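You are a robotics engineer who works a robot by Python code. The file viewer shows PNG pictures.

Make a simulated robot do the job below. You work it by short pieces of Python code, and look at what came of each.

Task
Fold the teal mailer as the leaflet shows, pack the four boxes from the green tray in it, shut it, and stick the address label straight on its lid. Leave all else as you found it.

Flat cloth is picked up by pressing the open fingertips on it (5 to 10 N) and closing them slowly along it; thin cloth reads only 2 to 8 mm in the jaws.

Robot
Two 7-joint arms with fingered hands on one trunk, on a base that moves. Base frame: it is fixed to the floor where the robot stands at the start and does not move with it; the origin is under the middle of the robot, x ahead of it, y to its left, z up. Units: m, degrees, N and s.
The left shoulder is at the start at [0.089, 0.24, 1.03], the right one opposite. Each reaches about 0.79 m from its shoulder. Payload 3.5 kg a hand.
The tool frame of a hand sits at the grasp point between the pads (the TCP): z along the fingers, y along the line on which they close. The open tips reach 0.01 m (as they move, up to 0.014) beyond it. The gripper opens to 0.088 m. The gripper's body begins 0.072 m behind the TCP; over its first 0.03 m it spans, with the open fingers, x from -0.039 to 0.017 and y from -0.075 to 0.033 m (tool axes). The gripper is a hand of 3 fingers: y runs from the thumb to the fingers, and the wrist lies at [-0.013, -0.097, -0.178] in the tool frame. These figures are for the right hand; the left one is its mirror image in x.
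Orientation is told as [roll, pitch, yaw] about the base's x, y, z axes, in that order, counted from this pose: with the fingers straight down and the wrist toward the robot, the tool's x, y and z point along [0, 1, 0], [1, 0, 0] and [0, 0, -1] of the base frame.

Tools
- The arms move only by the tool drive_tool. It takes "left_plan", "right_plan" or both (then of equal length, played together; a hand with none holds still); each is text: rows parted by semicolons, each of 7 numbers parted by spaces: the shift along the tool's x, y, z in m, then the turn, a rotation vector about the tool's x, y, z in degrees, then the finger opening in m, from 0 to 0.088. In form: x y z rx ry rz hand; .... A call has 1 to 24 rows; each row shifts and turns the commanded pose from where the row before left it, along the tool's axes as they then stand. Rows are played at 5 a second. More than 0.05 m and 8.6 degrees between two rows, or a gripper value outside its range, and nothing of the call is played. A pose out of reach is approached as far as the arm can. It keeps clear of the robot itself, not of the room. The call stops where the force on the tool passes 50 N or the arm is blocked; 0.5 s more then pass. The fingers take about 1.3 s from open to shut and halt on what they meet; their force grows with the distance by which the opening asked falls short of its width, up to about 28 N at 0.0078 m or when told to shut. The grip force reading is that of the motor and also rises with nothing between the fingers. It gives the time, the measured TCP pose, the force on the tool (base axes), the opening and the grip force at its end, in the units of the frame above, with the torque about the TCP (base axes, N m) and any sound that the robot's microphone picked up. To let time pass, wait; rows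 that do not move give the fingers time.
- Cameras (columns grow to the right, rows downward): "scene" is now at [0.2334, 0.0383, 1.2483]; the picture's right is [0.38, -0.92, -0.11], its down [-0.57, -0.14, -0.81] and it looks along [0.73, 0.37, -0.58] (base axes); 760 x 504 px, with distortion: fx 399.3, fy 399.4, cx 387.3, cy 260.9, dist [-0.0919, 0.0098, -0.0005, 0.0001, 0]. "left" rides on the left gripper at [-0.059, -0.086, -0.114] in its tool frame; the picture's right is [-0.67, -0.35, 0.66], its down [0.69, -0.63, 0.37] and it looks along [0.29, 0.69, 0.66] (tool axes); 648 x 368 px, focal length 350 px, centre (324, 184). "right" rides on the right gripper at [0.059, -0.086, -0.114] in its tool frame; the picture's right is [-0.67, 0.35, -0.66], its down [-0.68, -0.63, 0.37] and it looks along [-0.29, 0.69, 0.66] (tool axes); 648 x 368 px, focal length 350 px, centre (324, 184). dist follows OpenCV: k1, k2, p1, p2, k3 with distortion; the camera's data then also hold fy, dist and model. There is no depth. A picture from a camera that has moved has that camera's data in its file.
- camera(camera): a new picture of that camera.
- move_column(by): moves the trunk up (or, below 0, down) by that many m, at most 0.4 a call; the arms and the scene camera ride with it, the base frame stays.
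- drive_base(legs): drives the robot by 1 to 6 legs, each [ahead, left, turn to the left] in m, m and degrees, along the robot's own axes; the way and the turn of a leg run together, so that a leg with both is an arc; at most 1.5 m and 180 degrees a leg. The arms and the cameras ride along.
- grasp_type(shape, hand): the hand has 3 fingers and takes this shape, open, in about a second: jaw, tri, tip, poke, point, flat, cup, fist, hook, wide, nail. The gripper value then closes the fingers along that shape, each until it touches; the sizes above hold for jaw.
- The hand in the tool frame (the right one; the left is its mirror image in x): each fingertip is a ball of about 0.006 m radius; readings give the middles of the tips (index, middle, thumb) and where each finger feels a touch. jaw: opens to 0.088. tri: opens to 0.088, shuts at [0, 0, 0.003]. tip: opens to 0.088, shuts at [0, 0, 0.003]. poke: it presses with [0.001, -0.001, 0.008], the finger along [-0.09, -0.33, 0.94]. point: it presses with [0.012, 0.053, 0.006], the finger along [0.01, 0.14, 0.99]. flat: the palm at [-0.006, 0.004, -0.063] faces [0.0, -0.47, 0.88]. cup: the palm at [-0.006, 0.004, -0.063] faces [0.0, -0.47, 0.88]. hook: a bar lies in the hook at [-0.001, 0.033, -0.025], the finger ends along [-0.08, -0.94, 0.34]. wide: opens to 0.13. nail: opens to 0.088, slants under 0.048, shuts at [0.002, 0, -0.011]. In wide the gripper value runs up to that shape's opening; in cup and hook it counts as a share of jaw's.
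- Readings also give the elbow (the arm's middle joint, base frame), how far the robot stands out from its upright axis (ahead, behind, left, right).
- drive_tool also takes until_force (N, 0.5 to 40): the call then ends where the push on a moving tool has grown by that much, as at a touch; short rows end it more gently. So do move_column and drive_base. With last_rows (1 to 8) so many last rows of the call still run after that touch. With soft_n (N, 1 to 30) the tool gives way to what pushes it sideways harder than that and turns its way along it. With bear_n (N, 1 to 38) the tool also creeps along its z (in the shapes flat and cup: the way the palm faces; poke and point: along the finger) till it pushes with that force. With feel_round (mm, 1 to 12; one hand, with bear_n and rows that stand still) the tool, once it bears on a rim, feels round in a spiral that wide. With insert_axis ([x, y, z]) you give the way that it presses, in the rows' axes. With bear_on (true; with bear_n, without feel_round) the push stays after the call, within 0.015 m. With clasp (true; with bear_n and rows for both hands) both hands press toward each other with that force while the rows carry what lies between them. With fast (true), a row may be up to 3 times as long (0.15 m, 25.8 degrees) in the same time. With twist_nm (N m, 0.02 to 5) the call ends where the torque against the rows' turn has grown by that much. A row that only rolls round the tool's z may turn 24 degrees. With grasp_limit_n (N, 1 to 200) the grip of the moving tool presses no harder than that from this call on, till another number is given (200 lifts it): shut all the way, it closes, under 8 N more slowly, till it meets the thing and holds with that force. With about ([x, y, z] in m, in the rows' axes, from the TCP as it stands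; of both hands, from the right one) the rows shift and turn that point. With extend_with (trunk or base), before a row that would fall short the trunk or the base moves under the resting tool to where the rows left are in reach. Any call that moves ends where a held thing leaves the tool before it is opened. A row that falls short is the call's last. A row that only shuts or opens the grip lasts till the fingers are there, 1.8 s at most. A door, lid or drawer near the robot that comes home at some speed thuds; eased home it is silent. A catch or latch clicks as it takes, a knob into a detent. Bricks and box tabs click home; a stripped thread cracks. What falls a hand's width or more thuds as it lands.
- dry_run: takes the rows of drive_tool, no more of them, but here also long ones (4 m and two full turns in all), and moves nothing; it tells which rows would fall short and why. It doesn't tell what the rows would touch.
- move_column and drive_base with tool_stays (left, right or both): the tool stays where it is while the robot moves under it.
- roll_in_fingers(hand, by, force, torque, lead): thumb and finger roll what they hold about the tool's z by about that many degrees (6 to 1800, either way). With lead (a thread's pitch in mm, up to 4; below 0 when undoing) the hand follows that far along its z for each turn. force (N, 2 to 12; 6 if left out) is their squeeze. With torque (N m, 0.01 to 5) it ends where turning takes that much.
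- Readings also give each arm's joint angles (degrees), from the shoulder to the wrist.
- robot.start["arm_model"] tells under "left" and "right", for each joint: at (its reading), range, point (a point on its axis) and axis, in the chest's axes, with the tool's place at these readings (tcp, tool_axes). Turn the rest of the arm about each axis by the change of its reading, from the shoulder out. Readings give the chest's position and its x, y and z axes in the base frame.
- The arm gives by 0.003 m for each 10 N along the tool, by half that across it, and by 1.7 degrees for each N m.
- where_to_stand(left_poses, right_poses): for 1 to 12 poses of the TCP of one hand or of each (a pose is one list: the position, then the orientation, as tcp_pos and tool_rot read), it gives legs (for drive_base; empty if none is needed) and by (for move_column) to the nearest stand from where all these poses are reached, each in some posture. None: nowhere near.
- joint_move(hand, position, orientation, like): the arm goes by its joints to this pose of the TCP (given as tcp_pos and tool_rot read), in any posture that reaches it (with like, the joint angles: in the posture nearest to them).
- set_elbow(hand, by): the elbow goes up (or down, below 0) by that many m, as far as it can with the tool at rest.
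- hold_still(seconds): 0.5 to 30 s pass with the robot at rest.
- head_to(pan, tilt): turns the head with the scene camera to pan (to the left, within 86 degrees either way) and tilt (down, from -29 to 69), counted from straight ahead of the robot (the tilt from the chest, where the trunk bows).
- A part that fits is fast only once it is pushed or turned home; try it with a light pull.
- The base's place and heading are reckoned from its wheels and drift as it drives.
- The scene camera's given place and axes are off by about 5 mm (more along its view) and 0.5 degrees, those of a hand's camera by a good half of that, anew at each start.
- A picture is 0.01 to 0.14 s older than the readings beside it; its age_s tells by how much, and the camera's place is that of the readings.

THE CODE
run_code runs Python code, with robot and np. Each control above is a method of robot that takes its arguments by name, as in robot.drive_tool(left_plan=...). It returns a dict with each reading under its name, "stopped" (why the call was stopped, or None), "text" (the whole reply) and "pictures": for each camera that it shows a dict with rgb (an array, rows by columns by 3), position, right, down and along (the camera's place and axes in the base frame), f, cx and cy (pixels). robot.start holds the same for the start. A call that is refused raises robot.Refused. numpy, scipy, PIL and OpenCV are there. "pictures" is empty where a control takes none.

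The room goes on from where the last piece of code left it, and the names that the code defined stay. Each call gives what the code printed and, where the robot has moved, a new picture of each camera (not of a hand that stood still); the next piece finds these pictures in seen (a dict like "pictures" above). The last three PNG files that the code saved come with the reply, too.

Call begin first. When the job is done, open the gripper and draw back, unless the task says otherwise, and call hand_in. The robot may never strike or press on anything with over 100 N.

Request:
begin()

```text
The code runs in /workdir/runs/start0.
time: 0.0
left_tcp_pos: [0.3692, 0.3972, 1.0681]
left_tool_rot: [0.0, 0.0, 0.0]
left_ft_force: [0.6, 0.1, -0.5]
left_wrist_torque: [0.01, 0.03, 0.0]
left_finger_gap: 0.0878
left_finger_force: 0.1
left_shape: jaw
left_fingertips: [[-0.0052, 0.0494, 0.0025], [0.0091, 0.0494, 0.0032], [0.0, -0.0497, 0.0009]]
left_joint angles: [-12.7, 90.8, 76.9, 123.4, 140.4, -120.4, 74.3]
left_elbow: [0.09, 0.542, 1.0628]
right_tcp_pos: [0.5367, -0.3953, 1.0085]
right_tool_rot: [0.0, 0.0, -0.1]
right_ft_force: [0.2, 0.3, 0.1]
right_wrist_torque: [0.01, -0.04, 0.0]
right_finger_gap: 0.0873
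right_finger_force: 0.1
right_shape: jaw
right_fingertips: [[0.0049, 0.0482, 0.0015], [-0.0093, 0.0498, 0.0027], [0.0005, -0.0508, 0.0012]]
right_joint angles: [53.6, 96.3, -11.5, 106.0, 113.7, -93.5, 58.3]
right_elbow: [0.1981, -0.5249, 1.0834]
trunk travel left (down, up): [-0.125, 0.33]
robot x, y, heading: [-0.001, 0.0018, 0.1]
stands out: [0.601, 0.238, 0.608, 0.588]
chest position: [0.0591, -0.0002, 1.0395]
chest axes: [[0.9587, 0.0, -0.2843], [0.0, 1.0, -0.0001], [0.2843, 0.0001, 0.9587]]
head pan, tilt: [23.4, 20.4]
at 0 s; pictures: scene, right, left
```

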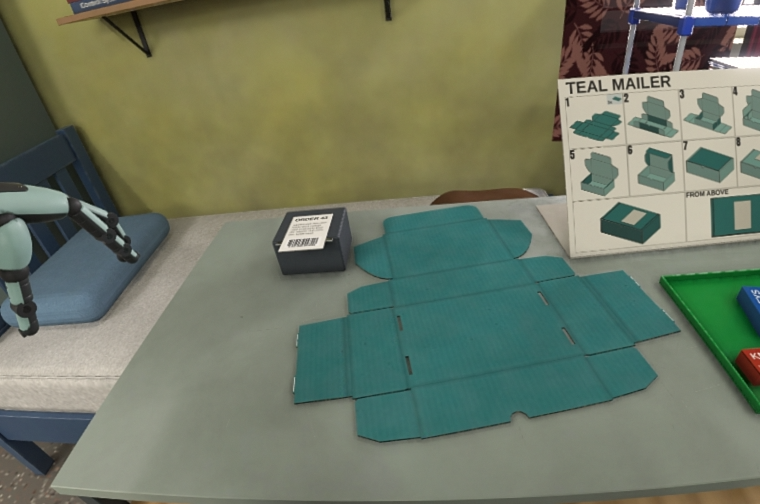

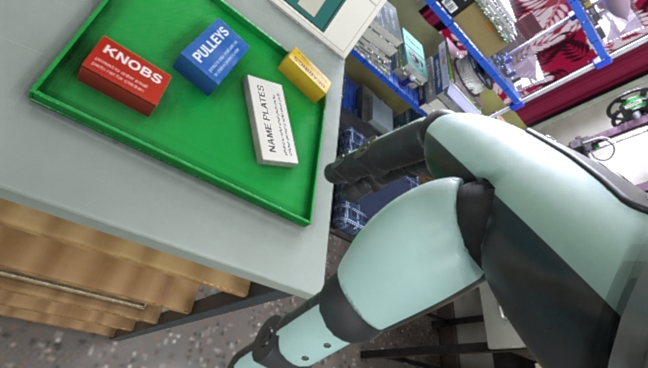

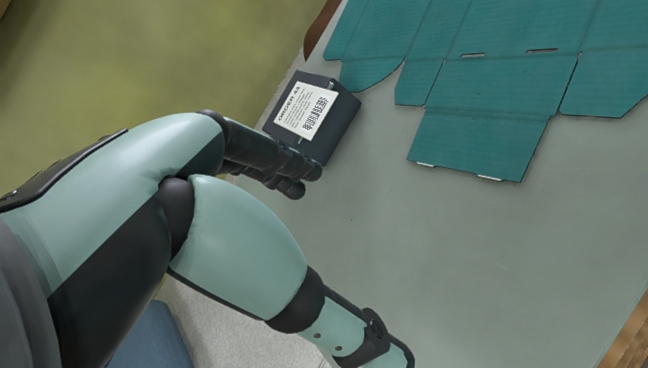

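```python
import numpy as np, cv2, json
from PIL import Image
print(robot.start.keys())
print(robot.start['arm_model'])
print({k:(v if k!='rgb' else v.shape) for k,v in robot.start['pictures']['scene'].items()})
r=robot.head_to(pan=-8,tilt=12)
print(r['text'])
p=robot.camera(camera='scene')
print(p['text'])
P0=p['pictures']['scene']
Image.fromarray(P0['rgb']).resize((1520,1008),Image.LANCZOS).save('a.png')
```

```text
dict_keys(['stopped', 'text', 'time', 'left_tcp_pos', 'left_tool_rot', 'left_ft_force', 'left_wrist_torque', 'left_finger_gap', 'left_finger_force', 'left_shape', 'left_fingertips', 'left_joint angles', 'left_elbow', 'right_tcp_pos', 'right_tool_rot', 'right_ft_force', 'right_wrist_torque', 'right_finger_gap', 'right_finger_force', 'right_shape', 'right_fingertips', 'right_joint angles', 'right_elbow', 'trunk travel left (down, up)', 'robot x, y, heading', 'stands out', 'chest position', 'chest axes', 'head pan, tilt', 'pictures', 'arm_model'])
{'left': {'at': [-12.72, 90.85, 76.92, 123.37, 140.39, -120.38, 74.3], 'range': [[-66.0, 170.0], [-23.0, 147.0], [-147.0, 147.0], [2.0, 144.0], [-164.0, 164.0], [-164.0, 164.0], [-172.0, 172.0]], 'point': [[0.0366, 0.1729, 0.0005], [0.0322, 0.2402, 0.001], [0.0266, 0.3303, 0.0029], [0.0258, 0.5409, 0.0336], [0.0665, 0.5154, 0.1166], [0.142, 0.4098, 0.2613], [0.1863, 0.4098, 0.2287]], 'axis': [[0.0009, -0.9553, -0.2956], [0.9761, 0.0651, -0.2075], [0.0621, -0.9978, -0.0213], [0.9036, 0.0652, -0.4234], [-0.3881, 0.543, -0.7447], [-0.897, -0.2341, -0.3749], [-0.8053, -0.0002, 0.5928]], 'slides': [False, False, False, False, False, False, False], 'tcp': [0.2857, 0.3972, 0.1187], 'tool_axes': [[0.0001, 1.0, 0.0003], [0.9581, -0.0002, 0.2864], [0.2864, 0.0003, -0.9581]]}, 'right': {'at': [53.64, 96.28, -11.47, 106.0, 113.72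, -93.48, 58.32], 'range': [[-66.0, 170.0], [-23.0, 147.0], [-147.0, 147.0], [2.0, 144.0], [-164.0, 164.0], [-164.0, 164.0], [-172.0, 172.0]], 'point': [[0.0366, -0.1731, 0.0005], [0.0526, -0.2381, 0.0083], [0.0664, -0.3258, 0.0249], [0.1196, -0.5238, 0.0819], [0.1906, -0.5037, 0.1432], [0.3201, -0.4078, 0.2519], [0.3644, -0.4078, 0.2193]], 'axis': [[-0.0009, -0.9554, 0.2955], [-0.5906, -0.2379, -0.7711], [0.1518, -0.9712, 0.1834], [-0.6593, 0.0388, 0.7509], [0.666, 0.4936, 0.5593], [0.8394, -0.4555, 0.2966], [0.8053, -0.0002, -0.5929]], 'slides': [False, False, False, False, False, False, False], 'tcp': [0.4639, -0.3951, 0.1093], 'tool_axes': [[0.0007, 1.0, 0.0006], [0.9581, -0.0008, 0.2863], [0.2863, 0.0004, -0.9581]]}}
{'position': array([0.2334, 0.0383, 1.2483]), 'right': array([ 0.3802, -0.918 , -0.1126]), 'down': array([-0.5731, -0.1382, -0.8077]), 'along': array([ 0.7259,  0.3716, -0.5787]), 'f': 399.3, 'cx': 387.3, 'cy': 260.9, 'fy': 399.4, 'dist': array([-0.0919,  0.0098, -0.0005,  0.0001,  0.    ]), 'model': 'radial', 'age_s': 0.035, 'rgb': (504, 760, 3)}
time: 1.4
left_tcp_pos: [0.3687, 0.3973, 1.068]
left_tool_rot: [0.0, 0.1, 0.0]
left_ft_force: [0.0, -0.2, 1.4]
left_wrist_torque: [0.0, 0.0, 0.0]
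left_finger_gap: 0.0878
left_finger_force: 0.1
left_shape: jaw
left_fingertips: [[-0.0052, 0.0494, 0.0025], [0.0091, 0.0494, 0.0032], [0.0, -0.0497, 0.0009]]
left_joint angles: [-12.8, 90.8, 77.0, 123.4, 140.5, -120.5, 74.4]
left_elbow: [0.09, 0.542, 1.0628]
right_tcp_pos: [0.5366, -0.3955, 1.0087]
right_tool_rot: [0.0, 0.1, -0.1]
right_ft_force: [0.3, 0.4, 0.6]
right_wrist_torque: [-0.01, 0.0, -0.03]
right_finger_gap: 0.0873
right_finger_force: 0.0
right_shape: jaw
right_fingertips: [[0.0049, 0.0482, 0.0015], [-0.0093, 0.0498, 0.0027], [0.0005, -0.0508, 0.0012]]
right_joint angles: [53.8, 96.3, -11.5, 105.9, 113.8, -93.6, 58.3]
right_elbow: [0.1981, -0.5249, 1.0834]
trunk travel left (down, up): [-0.125, 0.33]
robot x, y, heading: [-0.001, 0.0018, 0.1]
stands out: [0.601, 0.238, 0.608, 0.588]
chest position: [0.0591, -0.0002, 1.0395]
chest axes: [[0.9587, 0.0, -0.2843], [0.0, 1.0, -0.0001], [0.2843, 0.0001, 0.9587]]
head pan, tilt: [-8.0, 11.9]
taken
at 1 s; pictures: scene, a.png
```

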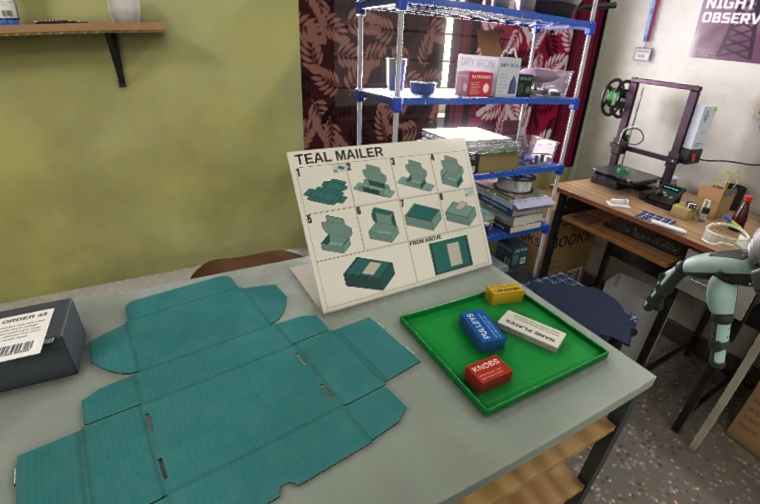

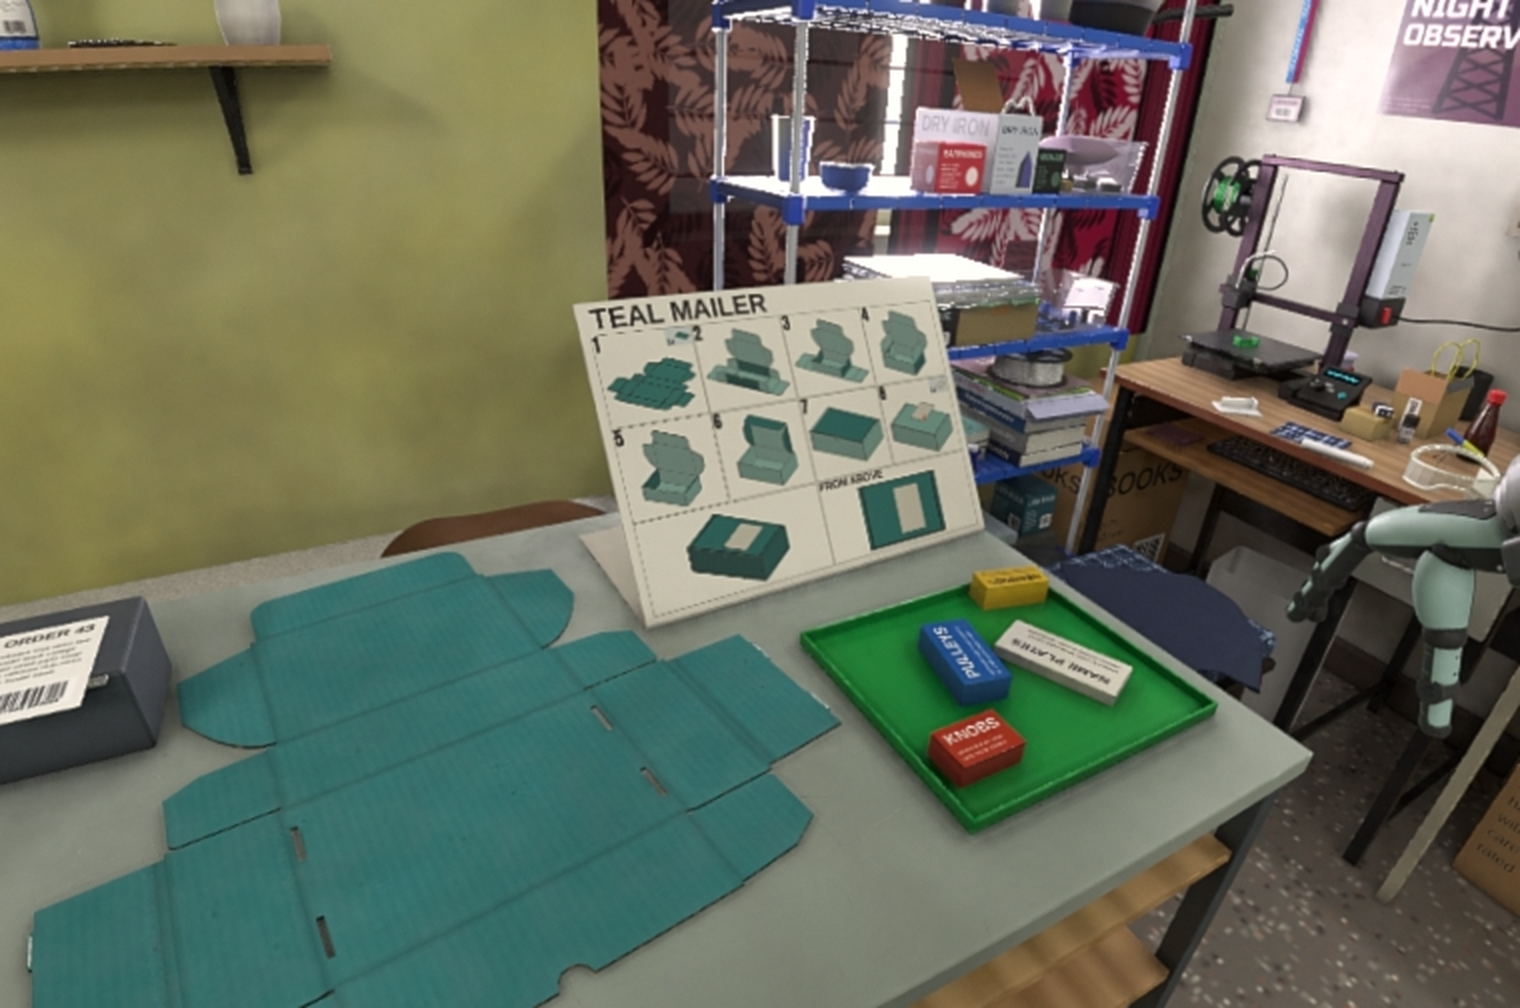

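```python
src = r'''
import numpy as np, cv2
from PIL import Image, ImageDraw
from scipy.spatial.transform import Rotation as Rot, Slerp
np.set_printoptions(precision=4,suppress=True,linewidth=150)
R0=np.array([[0,1,0],[1,0,0],[0,0,-1]],float).T
def rpy2R(r): return Rot.from_euler('xyz',r,degrees=True).as_matrix()@R0
def R2rpy(R): return Rot.from_matrix(R@R0.T).as_euler('xyz',degrees=True)
def unit(v):
    v=np.array(v,float); return v/np.linalg.norm(v)
def camK(c):
    return np.array([[c['f'],0,c['cx']],[0,c.get('fy',c['f']),c['cy']],[0,0,1.]]), np.array(c.get('dist',np.zeros(5)),float)
def camR(c): return np.array([c['right'],c['down'],c['along']],float)
def ray(c,uv):
    K,d=camK(c)
    n=cv2.undistortPointsIter(np.array([[uv]],float),K,d,None,None,(3,50,1e-9))[0,0]
    return np.array(c['position'],float), unit(camR(c).T@np.array([n[0],n[1],1]))
def onz(c,uv,z):
    o,d=ray(c,uv); return o+d*(z-o[2])/d[2]
def onplane(c,uv,p,n):
    o,d=ray(c,uv); return o+d*np.dot(np.array(p)-o,n)/np.dot(d,n)
def proj(c,P):
    P=np.atleast_2d(np.array(P,float)); K,d=camK(c)
    Q=(P-c['position'])@camR(c).T
    uv,_=cv2.projectPoints(Q,np.zeros(3),np.zeros(3),K,d)
    return uv[:,0]
def tri(obs):
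    A=np.zeros((3,3));b=np.zeros(3);rs=[]
    for c,uv in obs:
        o,d=ray(c,uv);M=np.eye(3)-np.outer(d,d);A+=M;b+=M@o;rs.append((o,M))
    p=np.linalg.solve(A,b)
    return p,[round(float(np.linalg.norm(M@(p-o))),4) for o,M in rs]
def crop(c,box,s=3,name='a.png',grid=0):
    im=Image.fromarray(c['rgb']).crop(box); im=im.resize((im.width*s,im.height*s),Image.BICUBIC)
    if grid:
        d=ImageDraw.Draw(im)
        for x in range(-(-box[0]//grid)*grid,box[2],grid):
            d.line([((x-box[0]+.5)*s,0),((x-box[0]+.5)*s,8)],fill=(255,255,0)); d.text(((x-box[0])*s,9),str(x),fill=(255,255,0))
        for y in range(-(-box[1]//grid)*grid,box[3],grid):
            d.line([(0,(y-box[1]+.5)*s),(8,(y-box[1]+.5)*s)],fill=(255,255,0)); d.text((9,(y-box[1])*s),str(y),fill=(255,255,0))
    im.save(name); return im
def ortho(c,xr,yr,z,res=0.0007,name=None,grid=0.05):
    xs=np.arange(xr[1],xr[0],-res); ys=np.arange(yr[1],yr[0],-res)
    X,Y=np.meshgrid(xs,ys,indexing='ij')
    P=np.stack([X.ravel(),Y.ravel(),np.full(X.size,z)],1)
    Q=(P-c['position'])@camR(c).T
    K,d=camK(c); x=Q[:,0]/Q[:,2]; y=Q[:,1]/Q[:,2]; r2=x*x+y*y
    k=1+d[0]*r2+d[1]*r2*r2
    xd=x*k+2*d[2]*x*y+d[3]*(r2+2*x*x); yd=y*k+d[2]*(r2+2*y*y)+2*d[3]*x*y
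    u=K[0,0]*xd+K[0,2]; v=K[1,1]*yd+K[1,2]; u[Q[:,2]<=0]=-10
    im=cv2.remap(c['rgb'],u.reshape(X.shape).astype('f4'),v.reshape(X.shape).astype('f4'),cv2.INTER_CUBIC)
    im=Image.fromarray(im)
    if grid:
        dr=ImageDraw.Draw(im,'RGBA')
        for gx in np.arange(np.ceil(xr[0]/grid),np.floor(xr[1]/grid)+1)*grid:
            r=(xr[1]-gx)/res; dr.line([(0,r),(im.width,r)],fill=(255,255,0,50)); dr.text((2,r),'%.2f'%gx,fill=(255,255,0))
        for gy in np.arange(np.ceil(yr[0]/grid),np.floor(yr[1]/grid)+1)*grid:
            r=(yr[1]-gy)/res; dr.line([(r,0),(r,im.height)],fill=(255,255,0,50)); dr.text((r,2),'%.2f'%gy,fill=(255,255,0))
    if name: im.save(name)
    return im
'''
open('h1.py','w').write(src); exec(src)
S0=robot.start['pictures']
print({k:v for k,v in S0['left'].items() if k!='rgb'})
sc=S0['scene'];lc=S0['left'];rc=S0['right']
print(tri([(sc,(294,404)),(lc,(521,182))]))
print(tri([(sc,(299,326)),(lc,(407,159))]))
print(tri([(sc,(408,365)),(lc,(542,50))]))
print(tri([(sc,(401,323)),(lc,(473,55))]))
print(tri([(P0,(655,378)),(rc,(323,305))]))
print(tri([(P0,(486,412)),(rc,(30,95))]))
crop(P0,(280,130,510,320),6,'a.png')
```

```text
{'position': array([0.2832, 0.3391, 1.1824]), 'right': array([-0.3491, -0.6699, -0.6552]), 'down': array([-0.6299,  0.6855, -0.3653]), 'along': array([ 0.6939,  0.2852, -0.6612]), 'f': 349.7, 'cx': 324.0, 'cy': 184.0, 'age_s': 0.04}
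(array([0.4497, 0.3064, 0.8296]), [0.0048, 0.0048])
(array([0.5663, 0.3726, 0.836 ]), [0.0033, 0.0033])
(array([0.5507, 0.1902, 0.8299]), [0.0037, 0.0037])
(array([0.6221, 0.2281, 0.8279]), [0.0024, 0.0024])
(array([ 0.6544, -0.5562,  0.7891]), [0.0028, 0.0028])
(array([ 0.6001, -0.2165,  0.824 ]), [0.0007, 0.0007])
at 1 s; pictures: a.png
```

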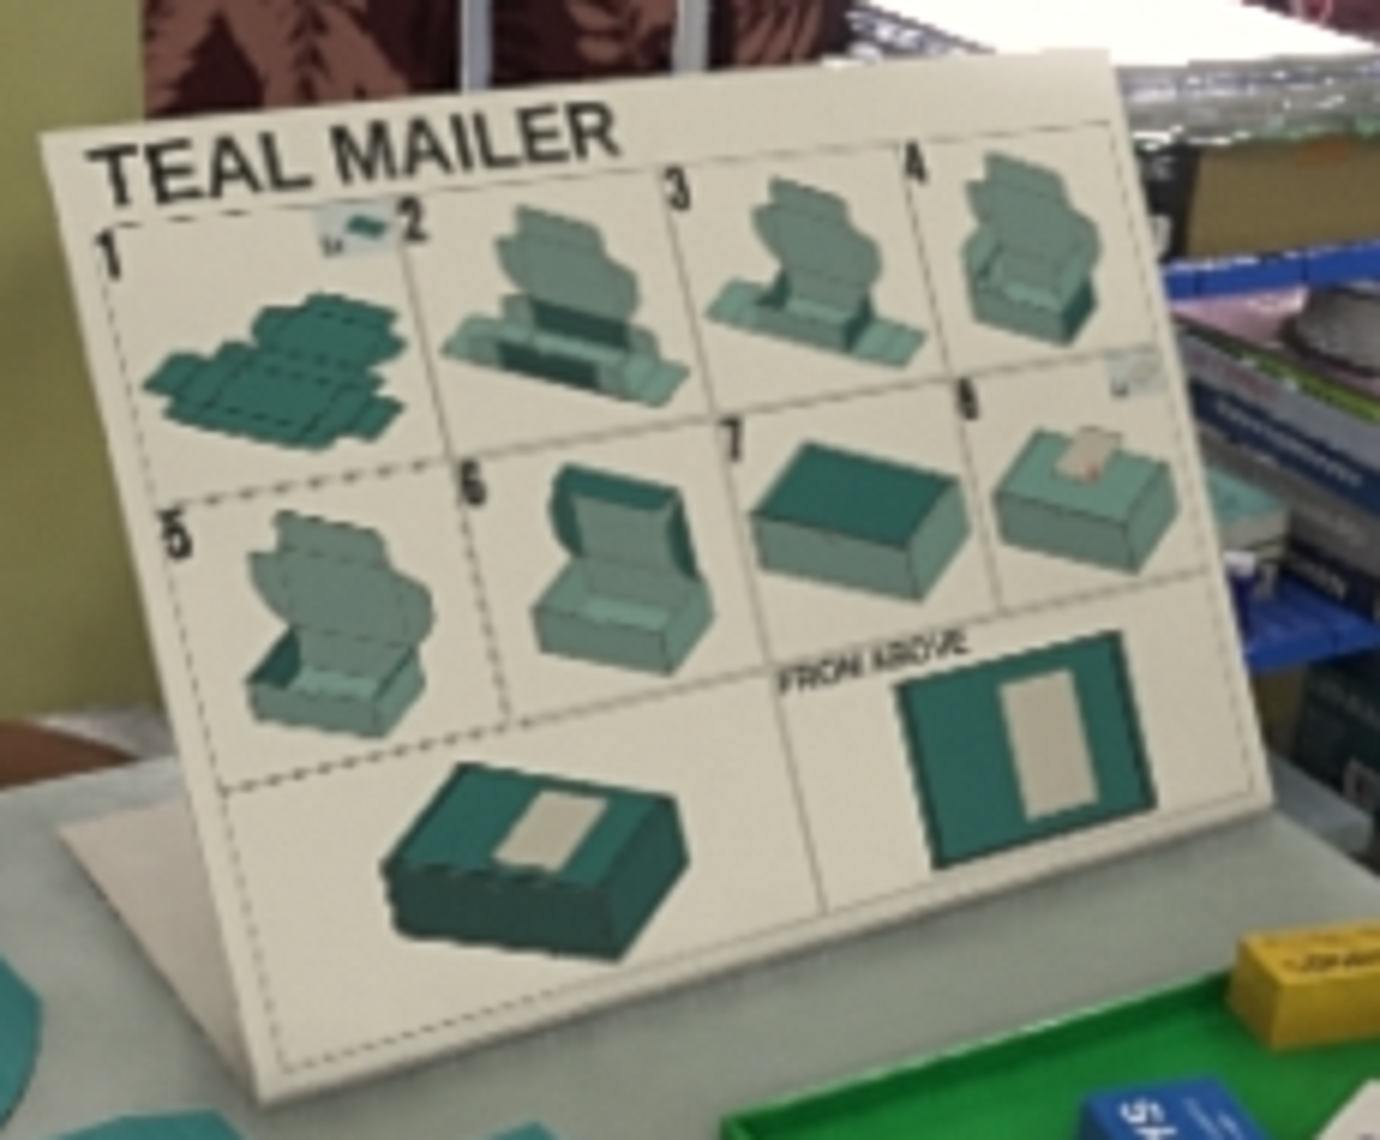

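```python
def snap(c='scene'):
    return robot.camera(camera=c)['pictures'][c]
r=robot.head_to(pan=10,tilt=25)
P1=snap()
ortho(P1,(0.3,1.1),(-0.6,0.55),0.822,res=0.0008,name='a.png')
print(P1['position'])
```

```text
[0.2364 0.0165 1.2393]
at 3 s; pictures: scene, a.png
```

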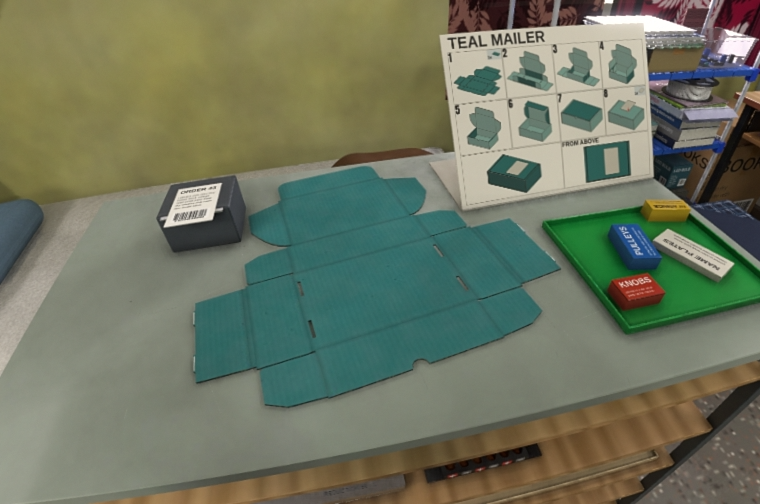

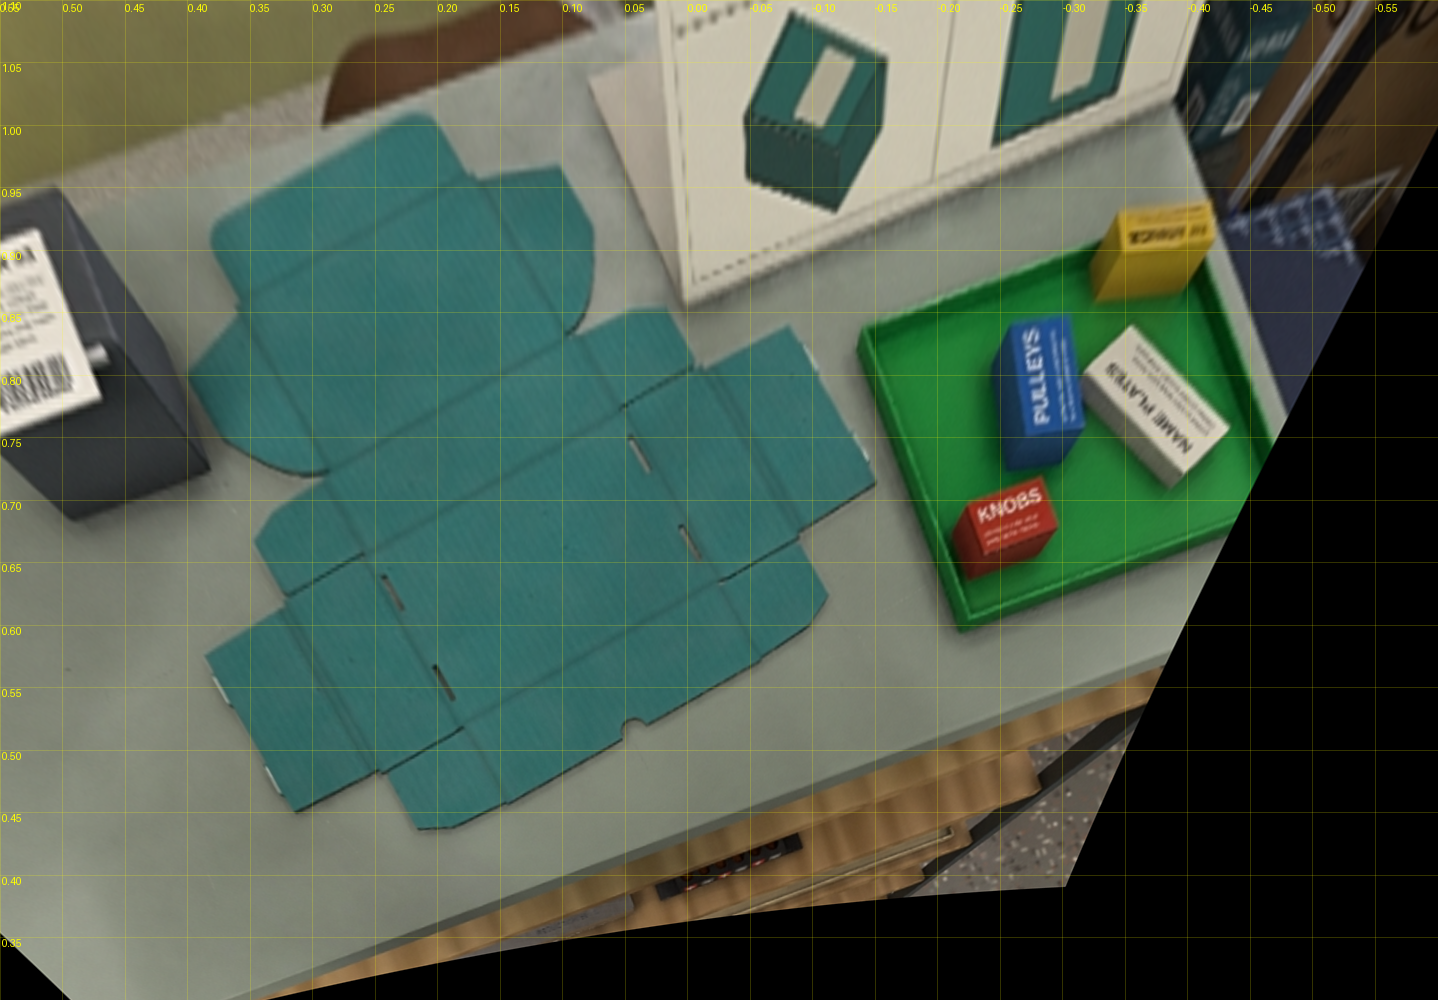

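```python
src = r'''
ST={'r':None}
def upd(r):
    if 'left_tcp_pos' in r: ST['r']=r
    return r
def pose(h):
    r=ST['r']; return np.array(r[h+'_tcp_pos'],float), rpy2R(r[h+'_tool_rot'])
GR={'left':0.088,'right':0.088}
def brief(r,hs=('left','right')):
    s='t=%.1f stop=%s'%(r['time'],r['stopped'])
    for h in hs:
        s+='\n %s p=%s rot=%s F=%s T=%s gap=%s gf=%s'%(h[0].upper(),r[h+'_tcp_pos'],r[h+'_tool_rot'],r[h+'_ft_force'],r[h+'_wrist_torque'],r[h+'_finger_gap'],r[h+'_finger_force'])
    known=('time','stopped','text','pictures','trunk travel left (down, up)','robot x, y, heading','stands out','chest position','chest axes','head pan, tilt')
    kk=('_tcp_pos','_tool_rot','_ft_force','_wrist_torque','_finger_gap','_finger_force','_shape','_fingertips','_joint angles','_elbow')
    for k,v in r.items():
        if k not in known and not k.endswith(kk): s+='\n  %s: %s'%(k,v)
    print(s)
def mkrows(p,R,wps,step=0.03,astep=7.5):
    rows=[]
    for w in wps:
        q,Q,g=w[:3]
        q=np.array(q,float)
        rv=Rot.from_matrix(R.T@Q).as_rotvec()
        n=w[3] if len(w)>3 else max(1,int(np.ceil(max(np.linalg.norm(q-p)/step,np.degrees(np.linalg.norm(rv))/astep)-1e-6)))
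        p0,Rs=p,R
        for i in range(1,n+1):
            pn=p0+(q-p0)*i/n; Rn=Rs@Rot.from_rotvec(rv*i/n).as_matrix()
            rows.append(list(R.T@(pn-p))+list(np.degrees(rv/n))+[g])
            p,R=pn,Rn
    return rows
def fmt(rows): return '; '.join(' '.join('%.5f'%x for x in r) for r in rows)
def dry(h,wps):
    p,R=pose(h); rows=mkrows(p,R,[(w[0],w[1],w[2],1) for w in wps])
    return robot.dry_run(**{h+'_plan':fmt(rows)})['text']
def path(h,wps,step=0.03,astep=7.5,quiet=False,start=None,**kw):
    p,R=pose(h) if start is None else start
    rows=mkrows(p,R,wps,step,astep)
    for i in range(0,len(rows),24):
        r=upd(robot.drive_tool(**{h+'_plan':fmt(rows[i:i+24])},**kw))
        GR[h]=rows[i:i+24][-1][6]
        if r['stopped']: break
    if not quiet: brief(r,(h,))
    return r
def go(h,p=None,R=None,g=None,**kw):
    p0,Rc=pose(h)
    return path(h,[(p0 if p is None else p,Rc if R is None else R,GR[h] if g is None else g)],**kw)
def rel(h,d,g=None,**kw):
    p0,Rc=pose(h); return go(h,p0+np.array(d),Rc,g,**kw)
def grip(h,g,n=1,**kw):
    r=upd(robot.drive_tool(**{h+'_plan':fmt([[0,0,0,0,0,0,g]]*n)},**kw)); GR[h]=g; brief(r,(h,)); return r
def snap(c='scene'):
    return robot.camera(camera=c)['pictures'][c]
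def head(pan,tilt): return upd(robot.head_to(pan=pan,tilt=tilt))
def shape(h,s):
    r=upd(robot.grasp_type(shape=s,hand=h)); GR[h]=0.088; return r
def jm(h,p,R,like=None):
    kw={} if like is None else {'like':list(like)}
    r=upd(robot.joint_move(hand=h,position=[float(x) for x in p],orientation=[float(x) for x in R2rpy(R)],**kw)); brief(r,(h,)); print('  q',r[h+'_joint angles'],'elbow',r[h+'_elbow']); return r
'''
open('h2.py','w').write(src); exec(src)
r=head(15,60)
P2=snap()
r=head(50,30)
P3=snap()
Image.fromarray(P2['rgb']).save('a.png')
print(robot.camera(camera='scene').keys())
```

```text
dict_keys(['stopped', 'text', 'taken', 'pictures'])
at 5 s; pictures: scene, a.png
```

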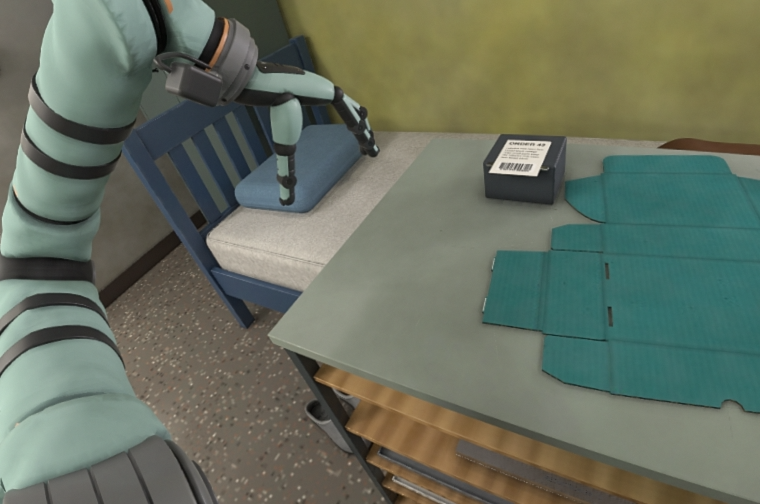

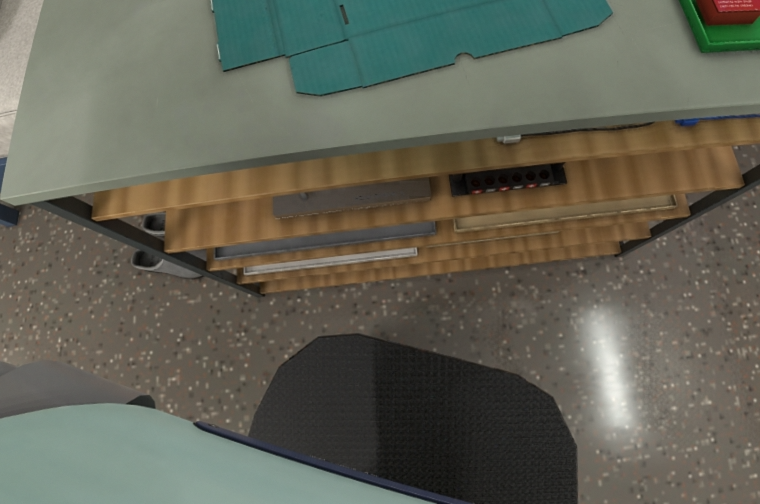

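```python
for uv in [(325,336),(360,335),(520,375),(555,400),(577,450),(275,375)]:
    print(uv,onz(P2,uv,0.25),onz(P2,uv,0.1))
for uv in [(0,203),(760,115),(400,147)]: print(onz(P2,uv,0.822))
r=upd(robot.drive_base(legs=[[0,0,21],[0.04,-0.14,0]]))
brief(r); print(r['robot x, y, heading'],r['stands out'])
head(0,28)
P1=snap()
```

```text
(325, 336) [0.1931 0.2436 0.25  ] [0.1928 0.2793 0.1   ]
(360, 335) [0.2164 0.1627 0.25  ] [0.2198 0.1856 0.1   ]
(520, 375) [ 0.2176 -0.2164  0.25  ] [ 0.2212 -0.2535  0.1   ]
(555, 400) [ 0.1819 -0.3036  0.25  ] [ 0.1799 -0.3545  0.1   ]
(577, 450) [ 0.0872 -0.3712  0.25  ] [ 0.0701 -0.4328  0.1   ]
(275, 375) [0.0742 0.3349 0.25  ] [0.0551 0.3851 0.1   ]
[0.2387 0.548  0.822 ]
[ 0.5344 -0.2908  0.822 ]
[0.4013 0.086  0.822 ]
t=8.5 stop=None
 L p=[0.2887, 0.3877, 1.0691] rot=[0.0, 0.1, 21.4] F=[-0.4, 1.1, -0.5] T=[0.0, 0.03, 0.0] gap=0.0878 gf=0.1
 R p=[0.7345, -0.2882, 1.0098] rot=[0.0, 0.1, 21.4] F=[0.6, 0.1, 0.2] T=[0.02, -0.01, 0.03] gap=0.0874 gf=0.0
[0.0915, -0.1165, 21.3] [0.601, 0.253, 0.608, 0.588]
at 10 s; pictures: scene, right, left
```

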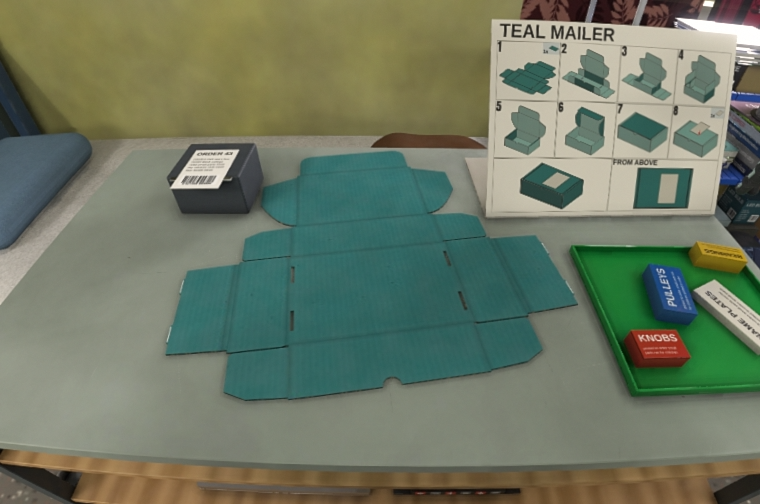

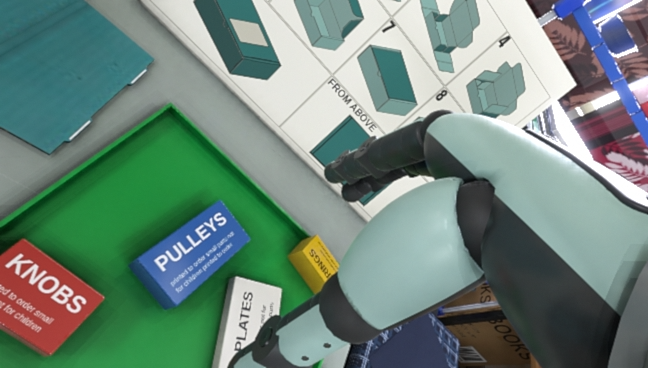

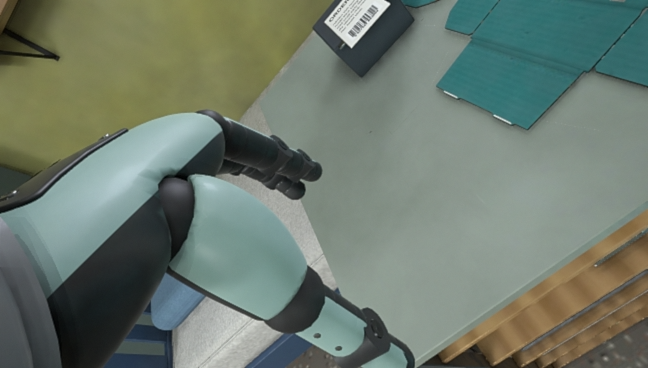

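```python
src = r'''
WO=np.array([0.0915,-0.1165,0]); WR=Rot.from_euler('z',21.3,degrees=True).as_matrix()
def toW(p): return WR.T@(np.array(p,float)-WO)
def toB(p): return WR@np.array(p,float)+WO
def camW(c):
    if c.get('W'): return c
    d=dict(c); d['W']=True; d['position']=toW(c['position'])
    for k in ('right','down','along'): d[k]=WR.T@np.array(c[k],float)
    return d
def pose(h):
    r=ST['r']; return toW(r[h+'_tcp_pos']), WR.T@rpy2R(r[h+'_tool_rot'])
def force(h,r=None):
    r=r or ST['r']; return WR.T@np.array(r[h+'_ft_force'],float)
def tips(h):
    p,R=pose(h); return np.array(ST['r'][h+'_fingertips'])@R.T+p
def snap(c='scene'): return camW(robot.camera(camera=c)['pictures'][c])
def brief(r,hs=('left','right')):
    s='t=%.1f stop=%s'%(r['time'],r['stopped'])
    for h in hs:
        s+='\n %s p=%s rot=%s F=%s T=%s gap=%s gf=%s'%(h[0].upper(),toW(r[h+'_tcp_pos']).round(4),R2rpy(WR.T@rpy2R(r[h+'_tool_rot'])).round(1),force(h,r).round(1),(WR.T@np.array(r[h+'_wrist_torque'])).round(2),r[h+'_finger_gap'],r[h+'_finger_force'])
    known=('time','stopped','text','pictures','trunk travel left (down, up)','robot x, y, heading','stands out','chest position','chest axes','head pan, tilt')
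    kk=('_tcp_pos','_tool_rot','_ft_force','_wrist_torque','_finger_gap','_finger_force','_shape','_fingertips','_joint angles','_elbow')
    for k,v in r.items():
        if k not in known and not k.endswith(kk): s+='\n  %s: %s'%(k,v)
    print(s)
def jm(h,p,R,like=None):
    kw={} if like is None else {'like':list(like)}
    r=upd(robot.joint_move(hand=h,position=[float(x) for x in toB(p)],orientation=[float(x) for x in R2rpy(WR@R)],**kw)); brief(r,(h,)); print('  q',r[h+'_joint angles'],'elbow',toW(r[h+'_elbow'])); return r
def RR(roll=0,pitch=0,yaw=0): return rpy2R([roll,pitch,yaw])
def Rzy(z,y):
    z=unit(z); y=np.array(y,float); y=unit(y-z*np.dot(y,z)); return np.stack([np.cross(y,z),y,z],1)
CAMT={'right':(np.array([0.059,-0.086,-0.114]),unit([-0.29,0.69,0.66])),'left':(np.array([-0.059,-0.086,-0.114]),unit([0.29,0.69,0.66]))}
'''
open('h3.py','w').write(src); exec(src)
P1=camW(P1)
brief(ST['r'])
ortho(P1,(0.3,1.05),(-0.6,0.65),0.822,res=0.0008,name='a.png')
print(onz(P1,(487,217),0.822),onz(P1,(716,215),0.822))
print(tri([(P1,(492,19)),(camW(P0),(287,151))]),tri([(P1,(736,35)),(camW(P0),(465,138))]))
```

```text
t=10.0 stop=None
 L p=[0.367  0.3982 1.069 ] rot=[-0.   0.1  0.1] F=[-0.6  0.2  0.4] T=[ 0.02 -0.02  0.  ] gap=0.0878 gf=0.0
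 R p=[ 0.5368 -0.3935  1.0096] rot=[-0.   0.1  0.1] F=[-0.3  0.1  0.4] T=[-0.01 -0.02  0.01] gap=0.0874 gf=0.0
[ 0.7579 -0.1638  0.822 ] [ 0.7719 -0.5896  0.822 ]
(array([ 0.8437, -0.1414,  1.1021]), [0.0003, 0.0003]) (array([ 0.7771, -0.4598,  1.1168]), [0.0034, 0.0034])
at 10 s; pictures: a.png
```

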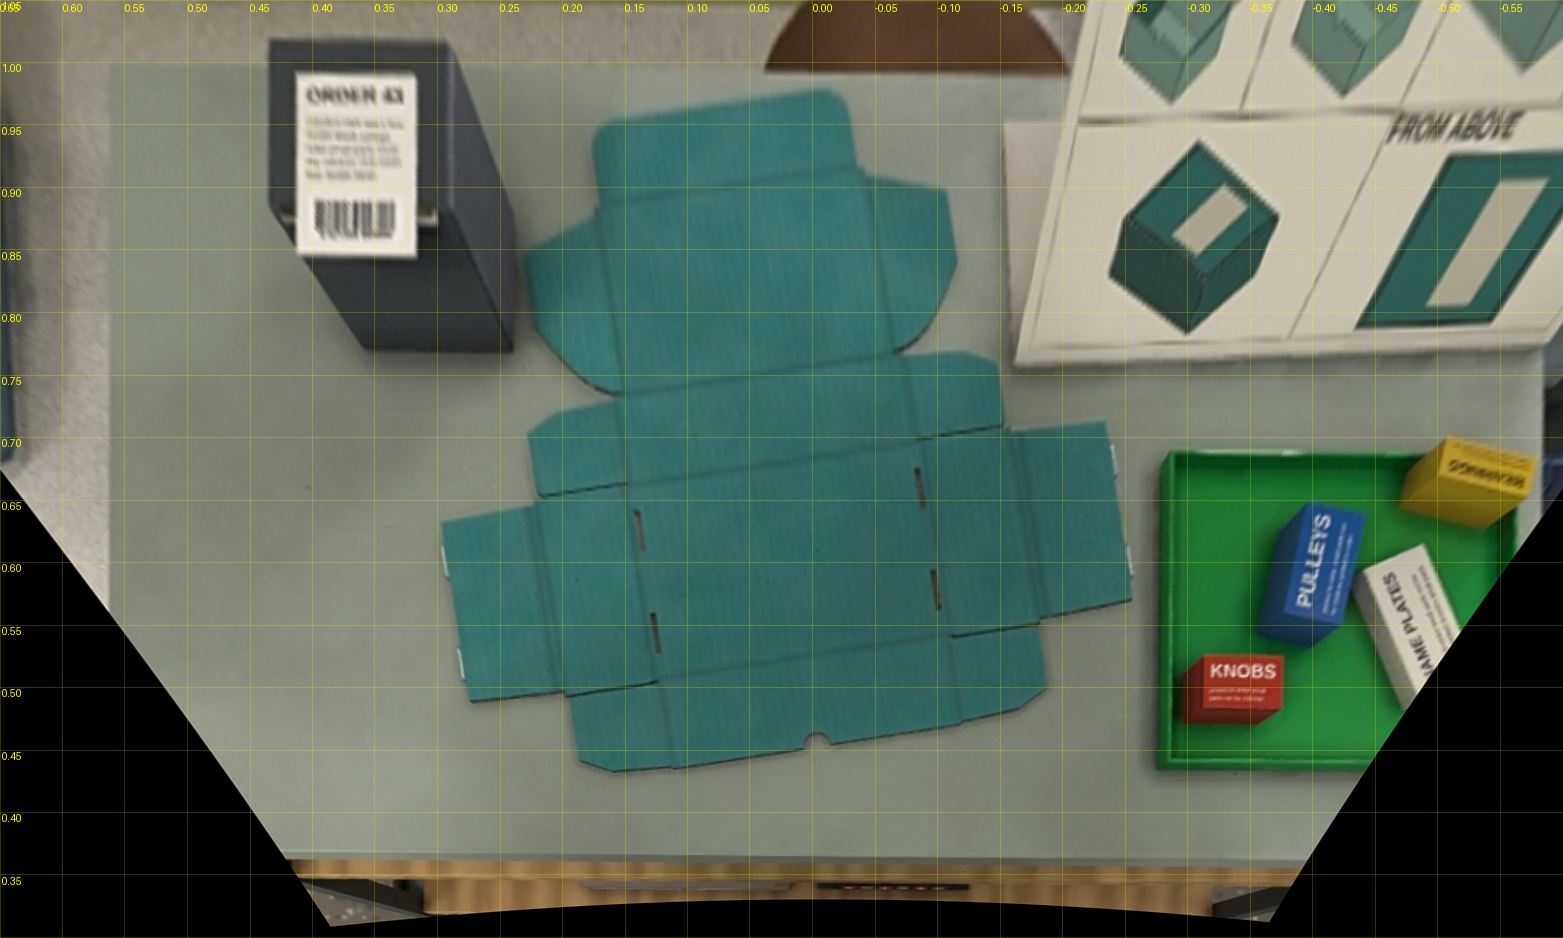

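```python
R=RR(0,-28,5)
cp=np.array([0.53,-0.41,1.12])
p=cp-R@CAMT['right'][0]
print(p)
go('right',p,R,0.0)
C=snap('right')
def rectify(c,o,ex,ey,w,h,res,name):
    U,V=np.meshgrid(np.arange(0,w,res),np.arange(0,h,res))
    P=o+U.reshape(-1,1)*ex+V.reshape(-1,1)*ey
    Q=(P-c['position'])@camR(c).T; K,d=camK(c)
    x=Q[:,0]/Q[:,2]; y=Q[:,1]/Q[:,2]; r2=x*x+y*y; k=1+d[0]*r2+d[1]*r2*r2
    u=K[0,0]*x*k+K[0,2]; v=K[1,1]*y*k+K[1,2]
    im=cv2.remap(c['rgb'],u.reshape(U.shape).astype('f4'),v.reshape(U.shape).astype('f4'),cv2.INTER_CUBIC)
    Image.fromarray(im).save(name); return im
LE=dict(o=np.array([0.853,-0.13,1.13]),ex=unit([0.014,-0.426,0]),ey=unit([-0.086,0,-0.28]),w=0.5,h=0.35,res=0.0004)
_=rectify(C,name='a.png',**LE)
```

```text
[ 0.6641 -0.4575  1.0597]
t=12.5 stop=None
 R p=[ 0.6608 -0.4574  1.0608] rot=[  0.  -27.9   5. ] F=[-0.4  0.7 -0.7] T=[-0.01 -0.01  0.02] gap=0.0196 gf=0.1
  right joints allow a turn about the tool's z of: [100.0, -70.0]
at 13 s; pictures: scene, right, a.png
```

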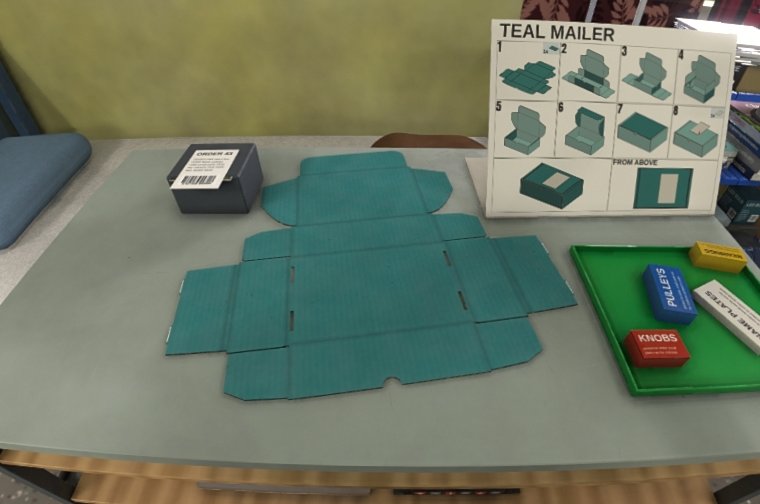

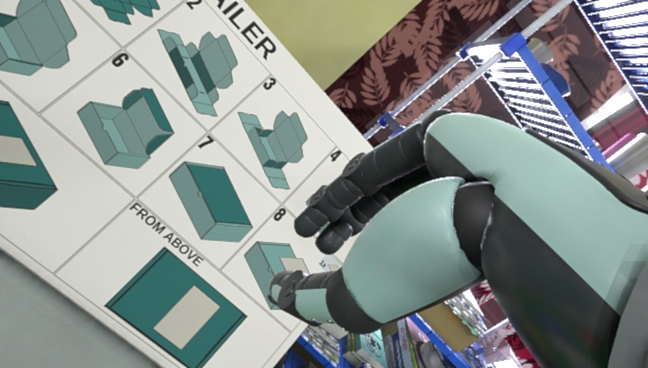

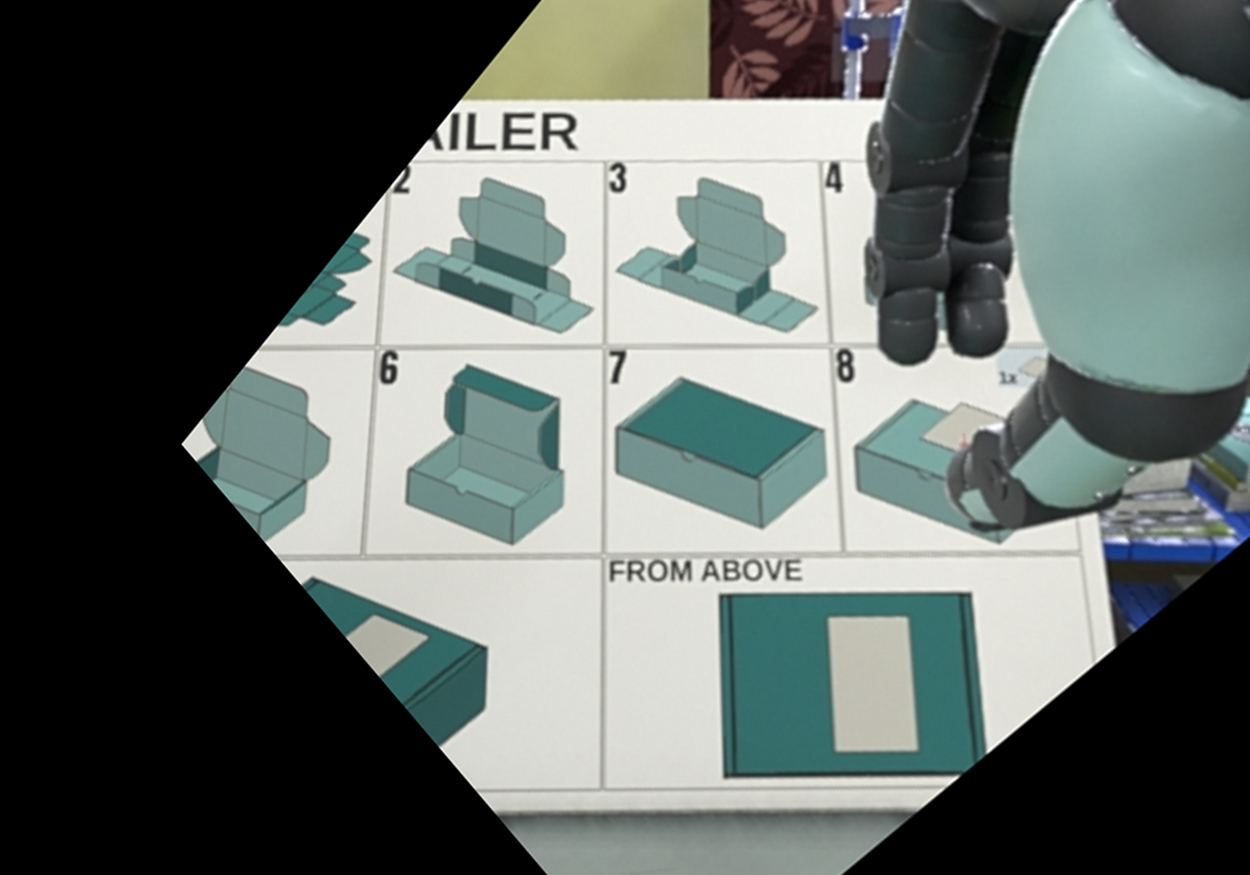

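```python
C1=C
R=RR(0,-30,-18); cp=np.array([0.55,-0.42,1.12])
go('right',cp-R@CAMT['right'][0],R,0.0)
C=snap('right'); _=rectify(C,name='a.png',**LE)
R=RR(0,-30,8); cp=np.array([0.55,-0.28,1.12])
go('right',cp-R@CAMT['right'][0],R,0.0)
C=snap('right'); _=rectify(C,name='b.png',**LE)
```

```text
t=14.3 stop=None
 R p=[ 0.6577 -0.5176  1.0636] rot=[  0.2 -30.3 -18. ] F=[-0.2 -1.2 -0.2] T=[-0.01  0.    0.02] gap=0.0 gf=28.0
  right joints allow a turn about the tool's z of: [120.0, -90.0]
t=16.2 stop=None
 R p=[ 0.6891 -0.3192  1.0653] rot=[ -0.3 -29.7   8. ] F=[ 0.1 -1.   0.1] T=[ 0.01 -0.01  0.01] gap=0.0 gf=28.0
  right joints allow a turn about the tool's z of: [90.0, -100.0]
at 16 s; pictures: scene, right, a.png, b.png
```

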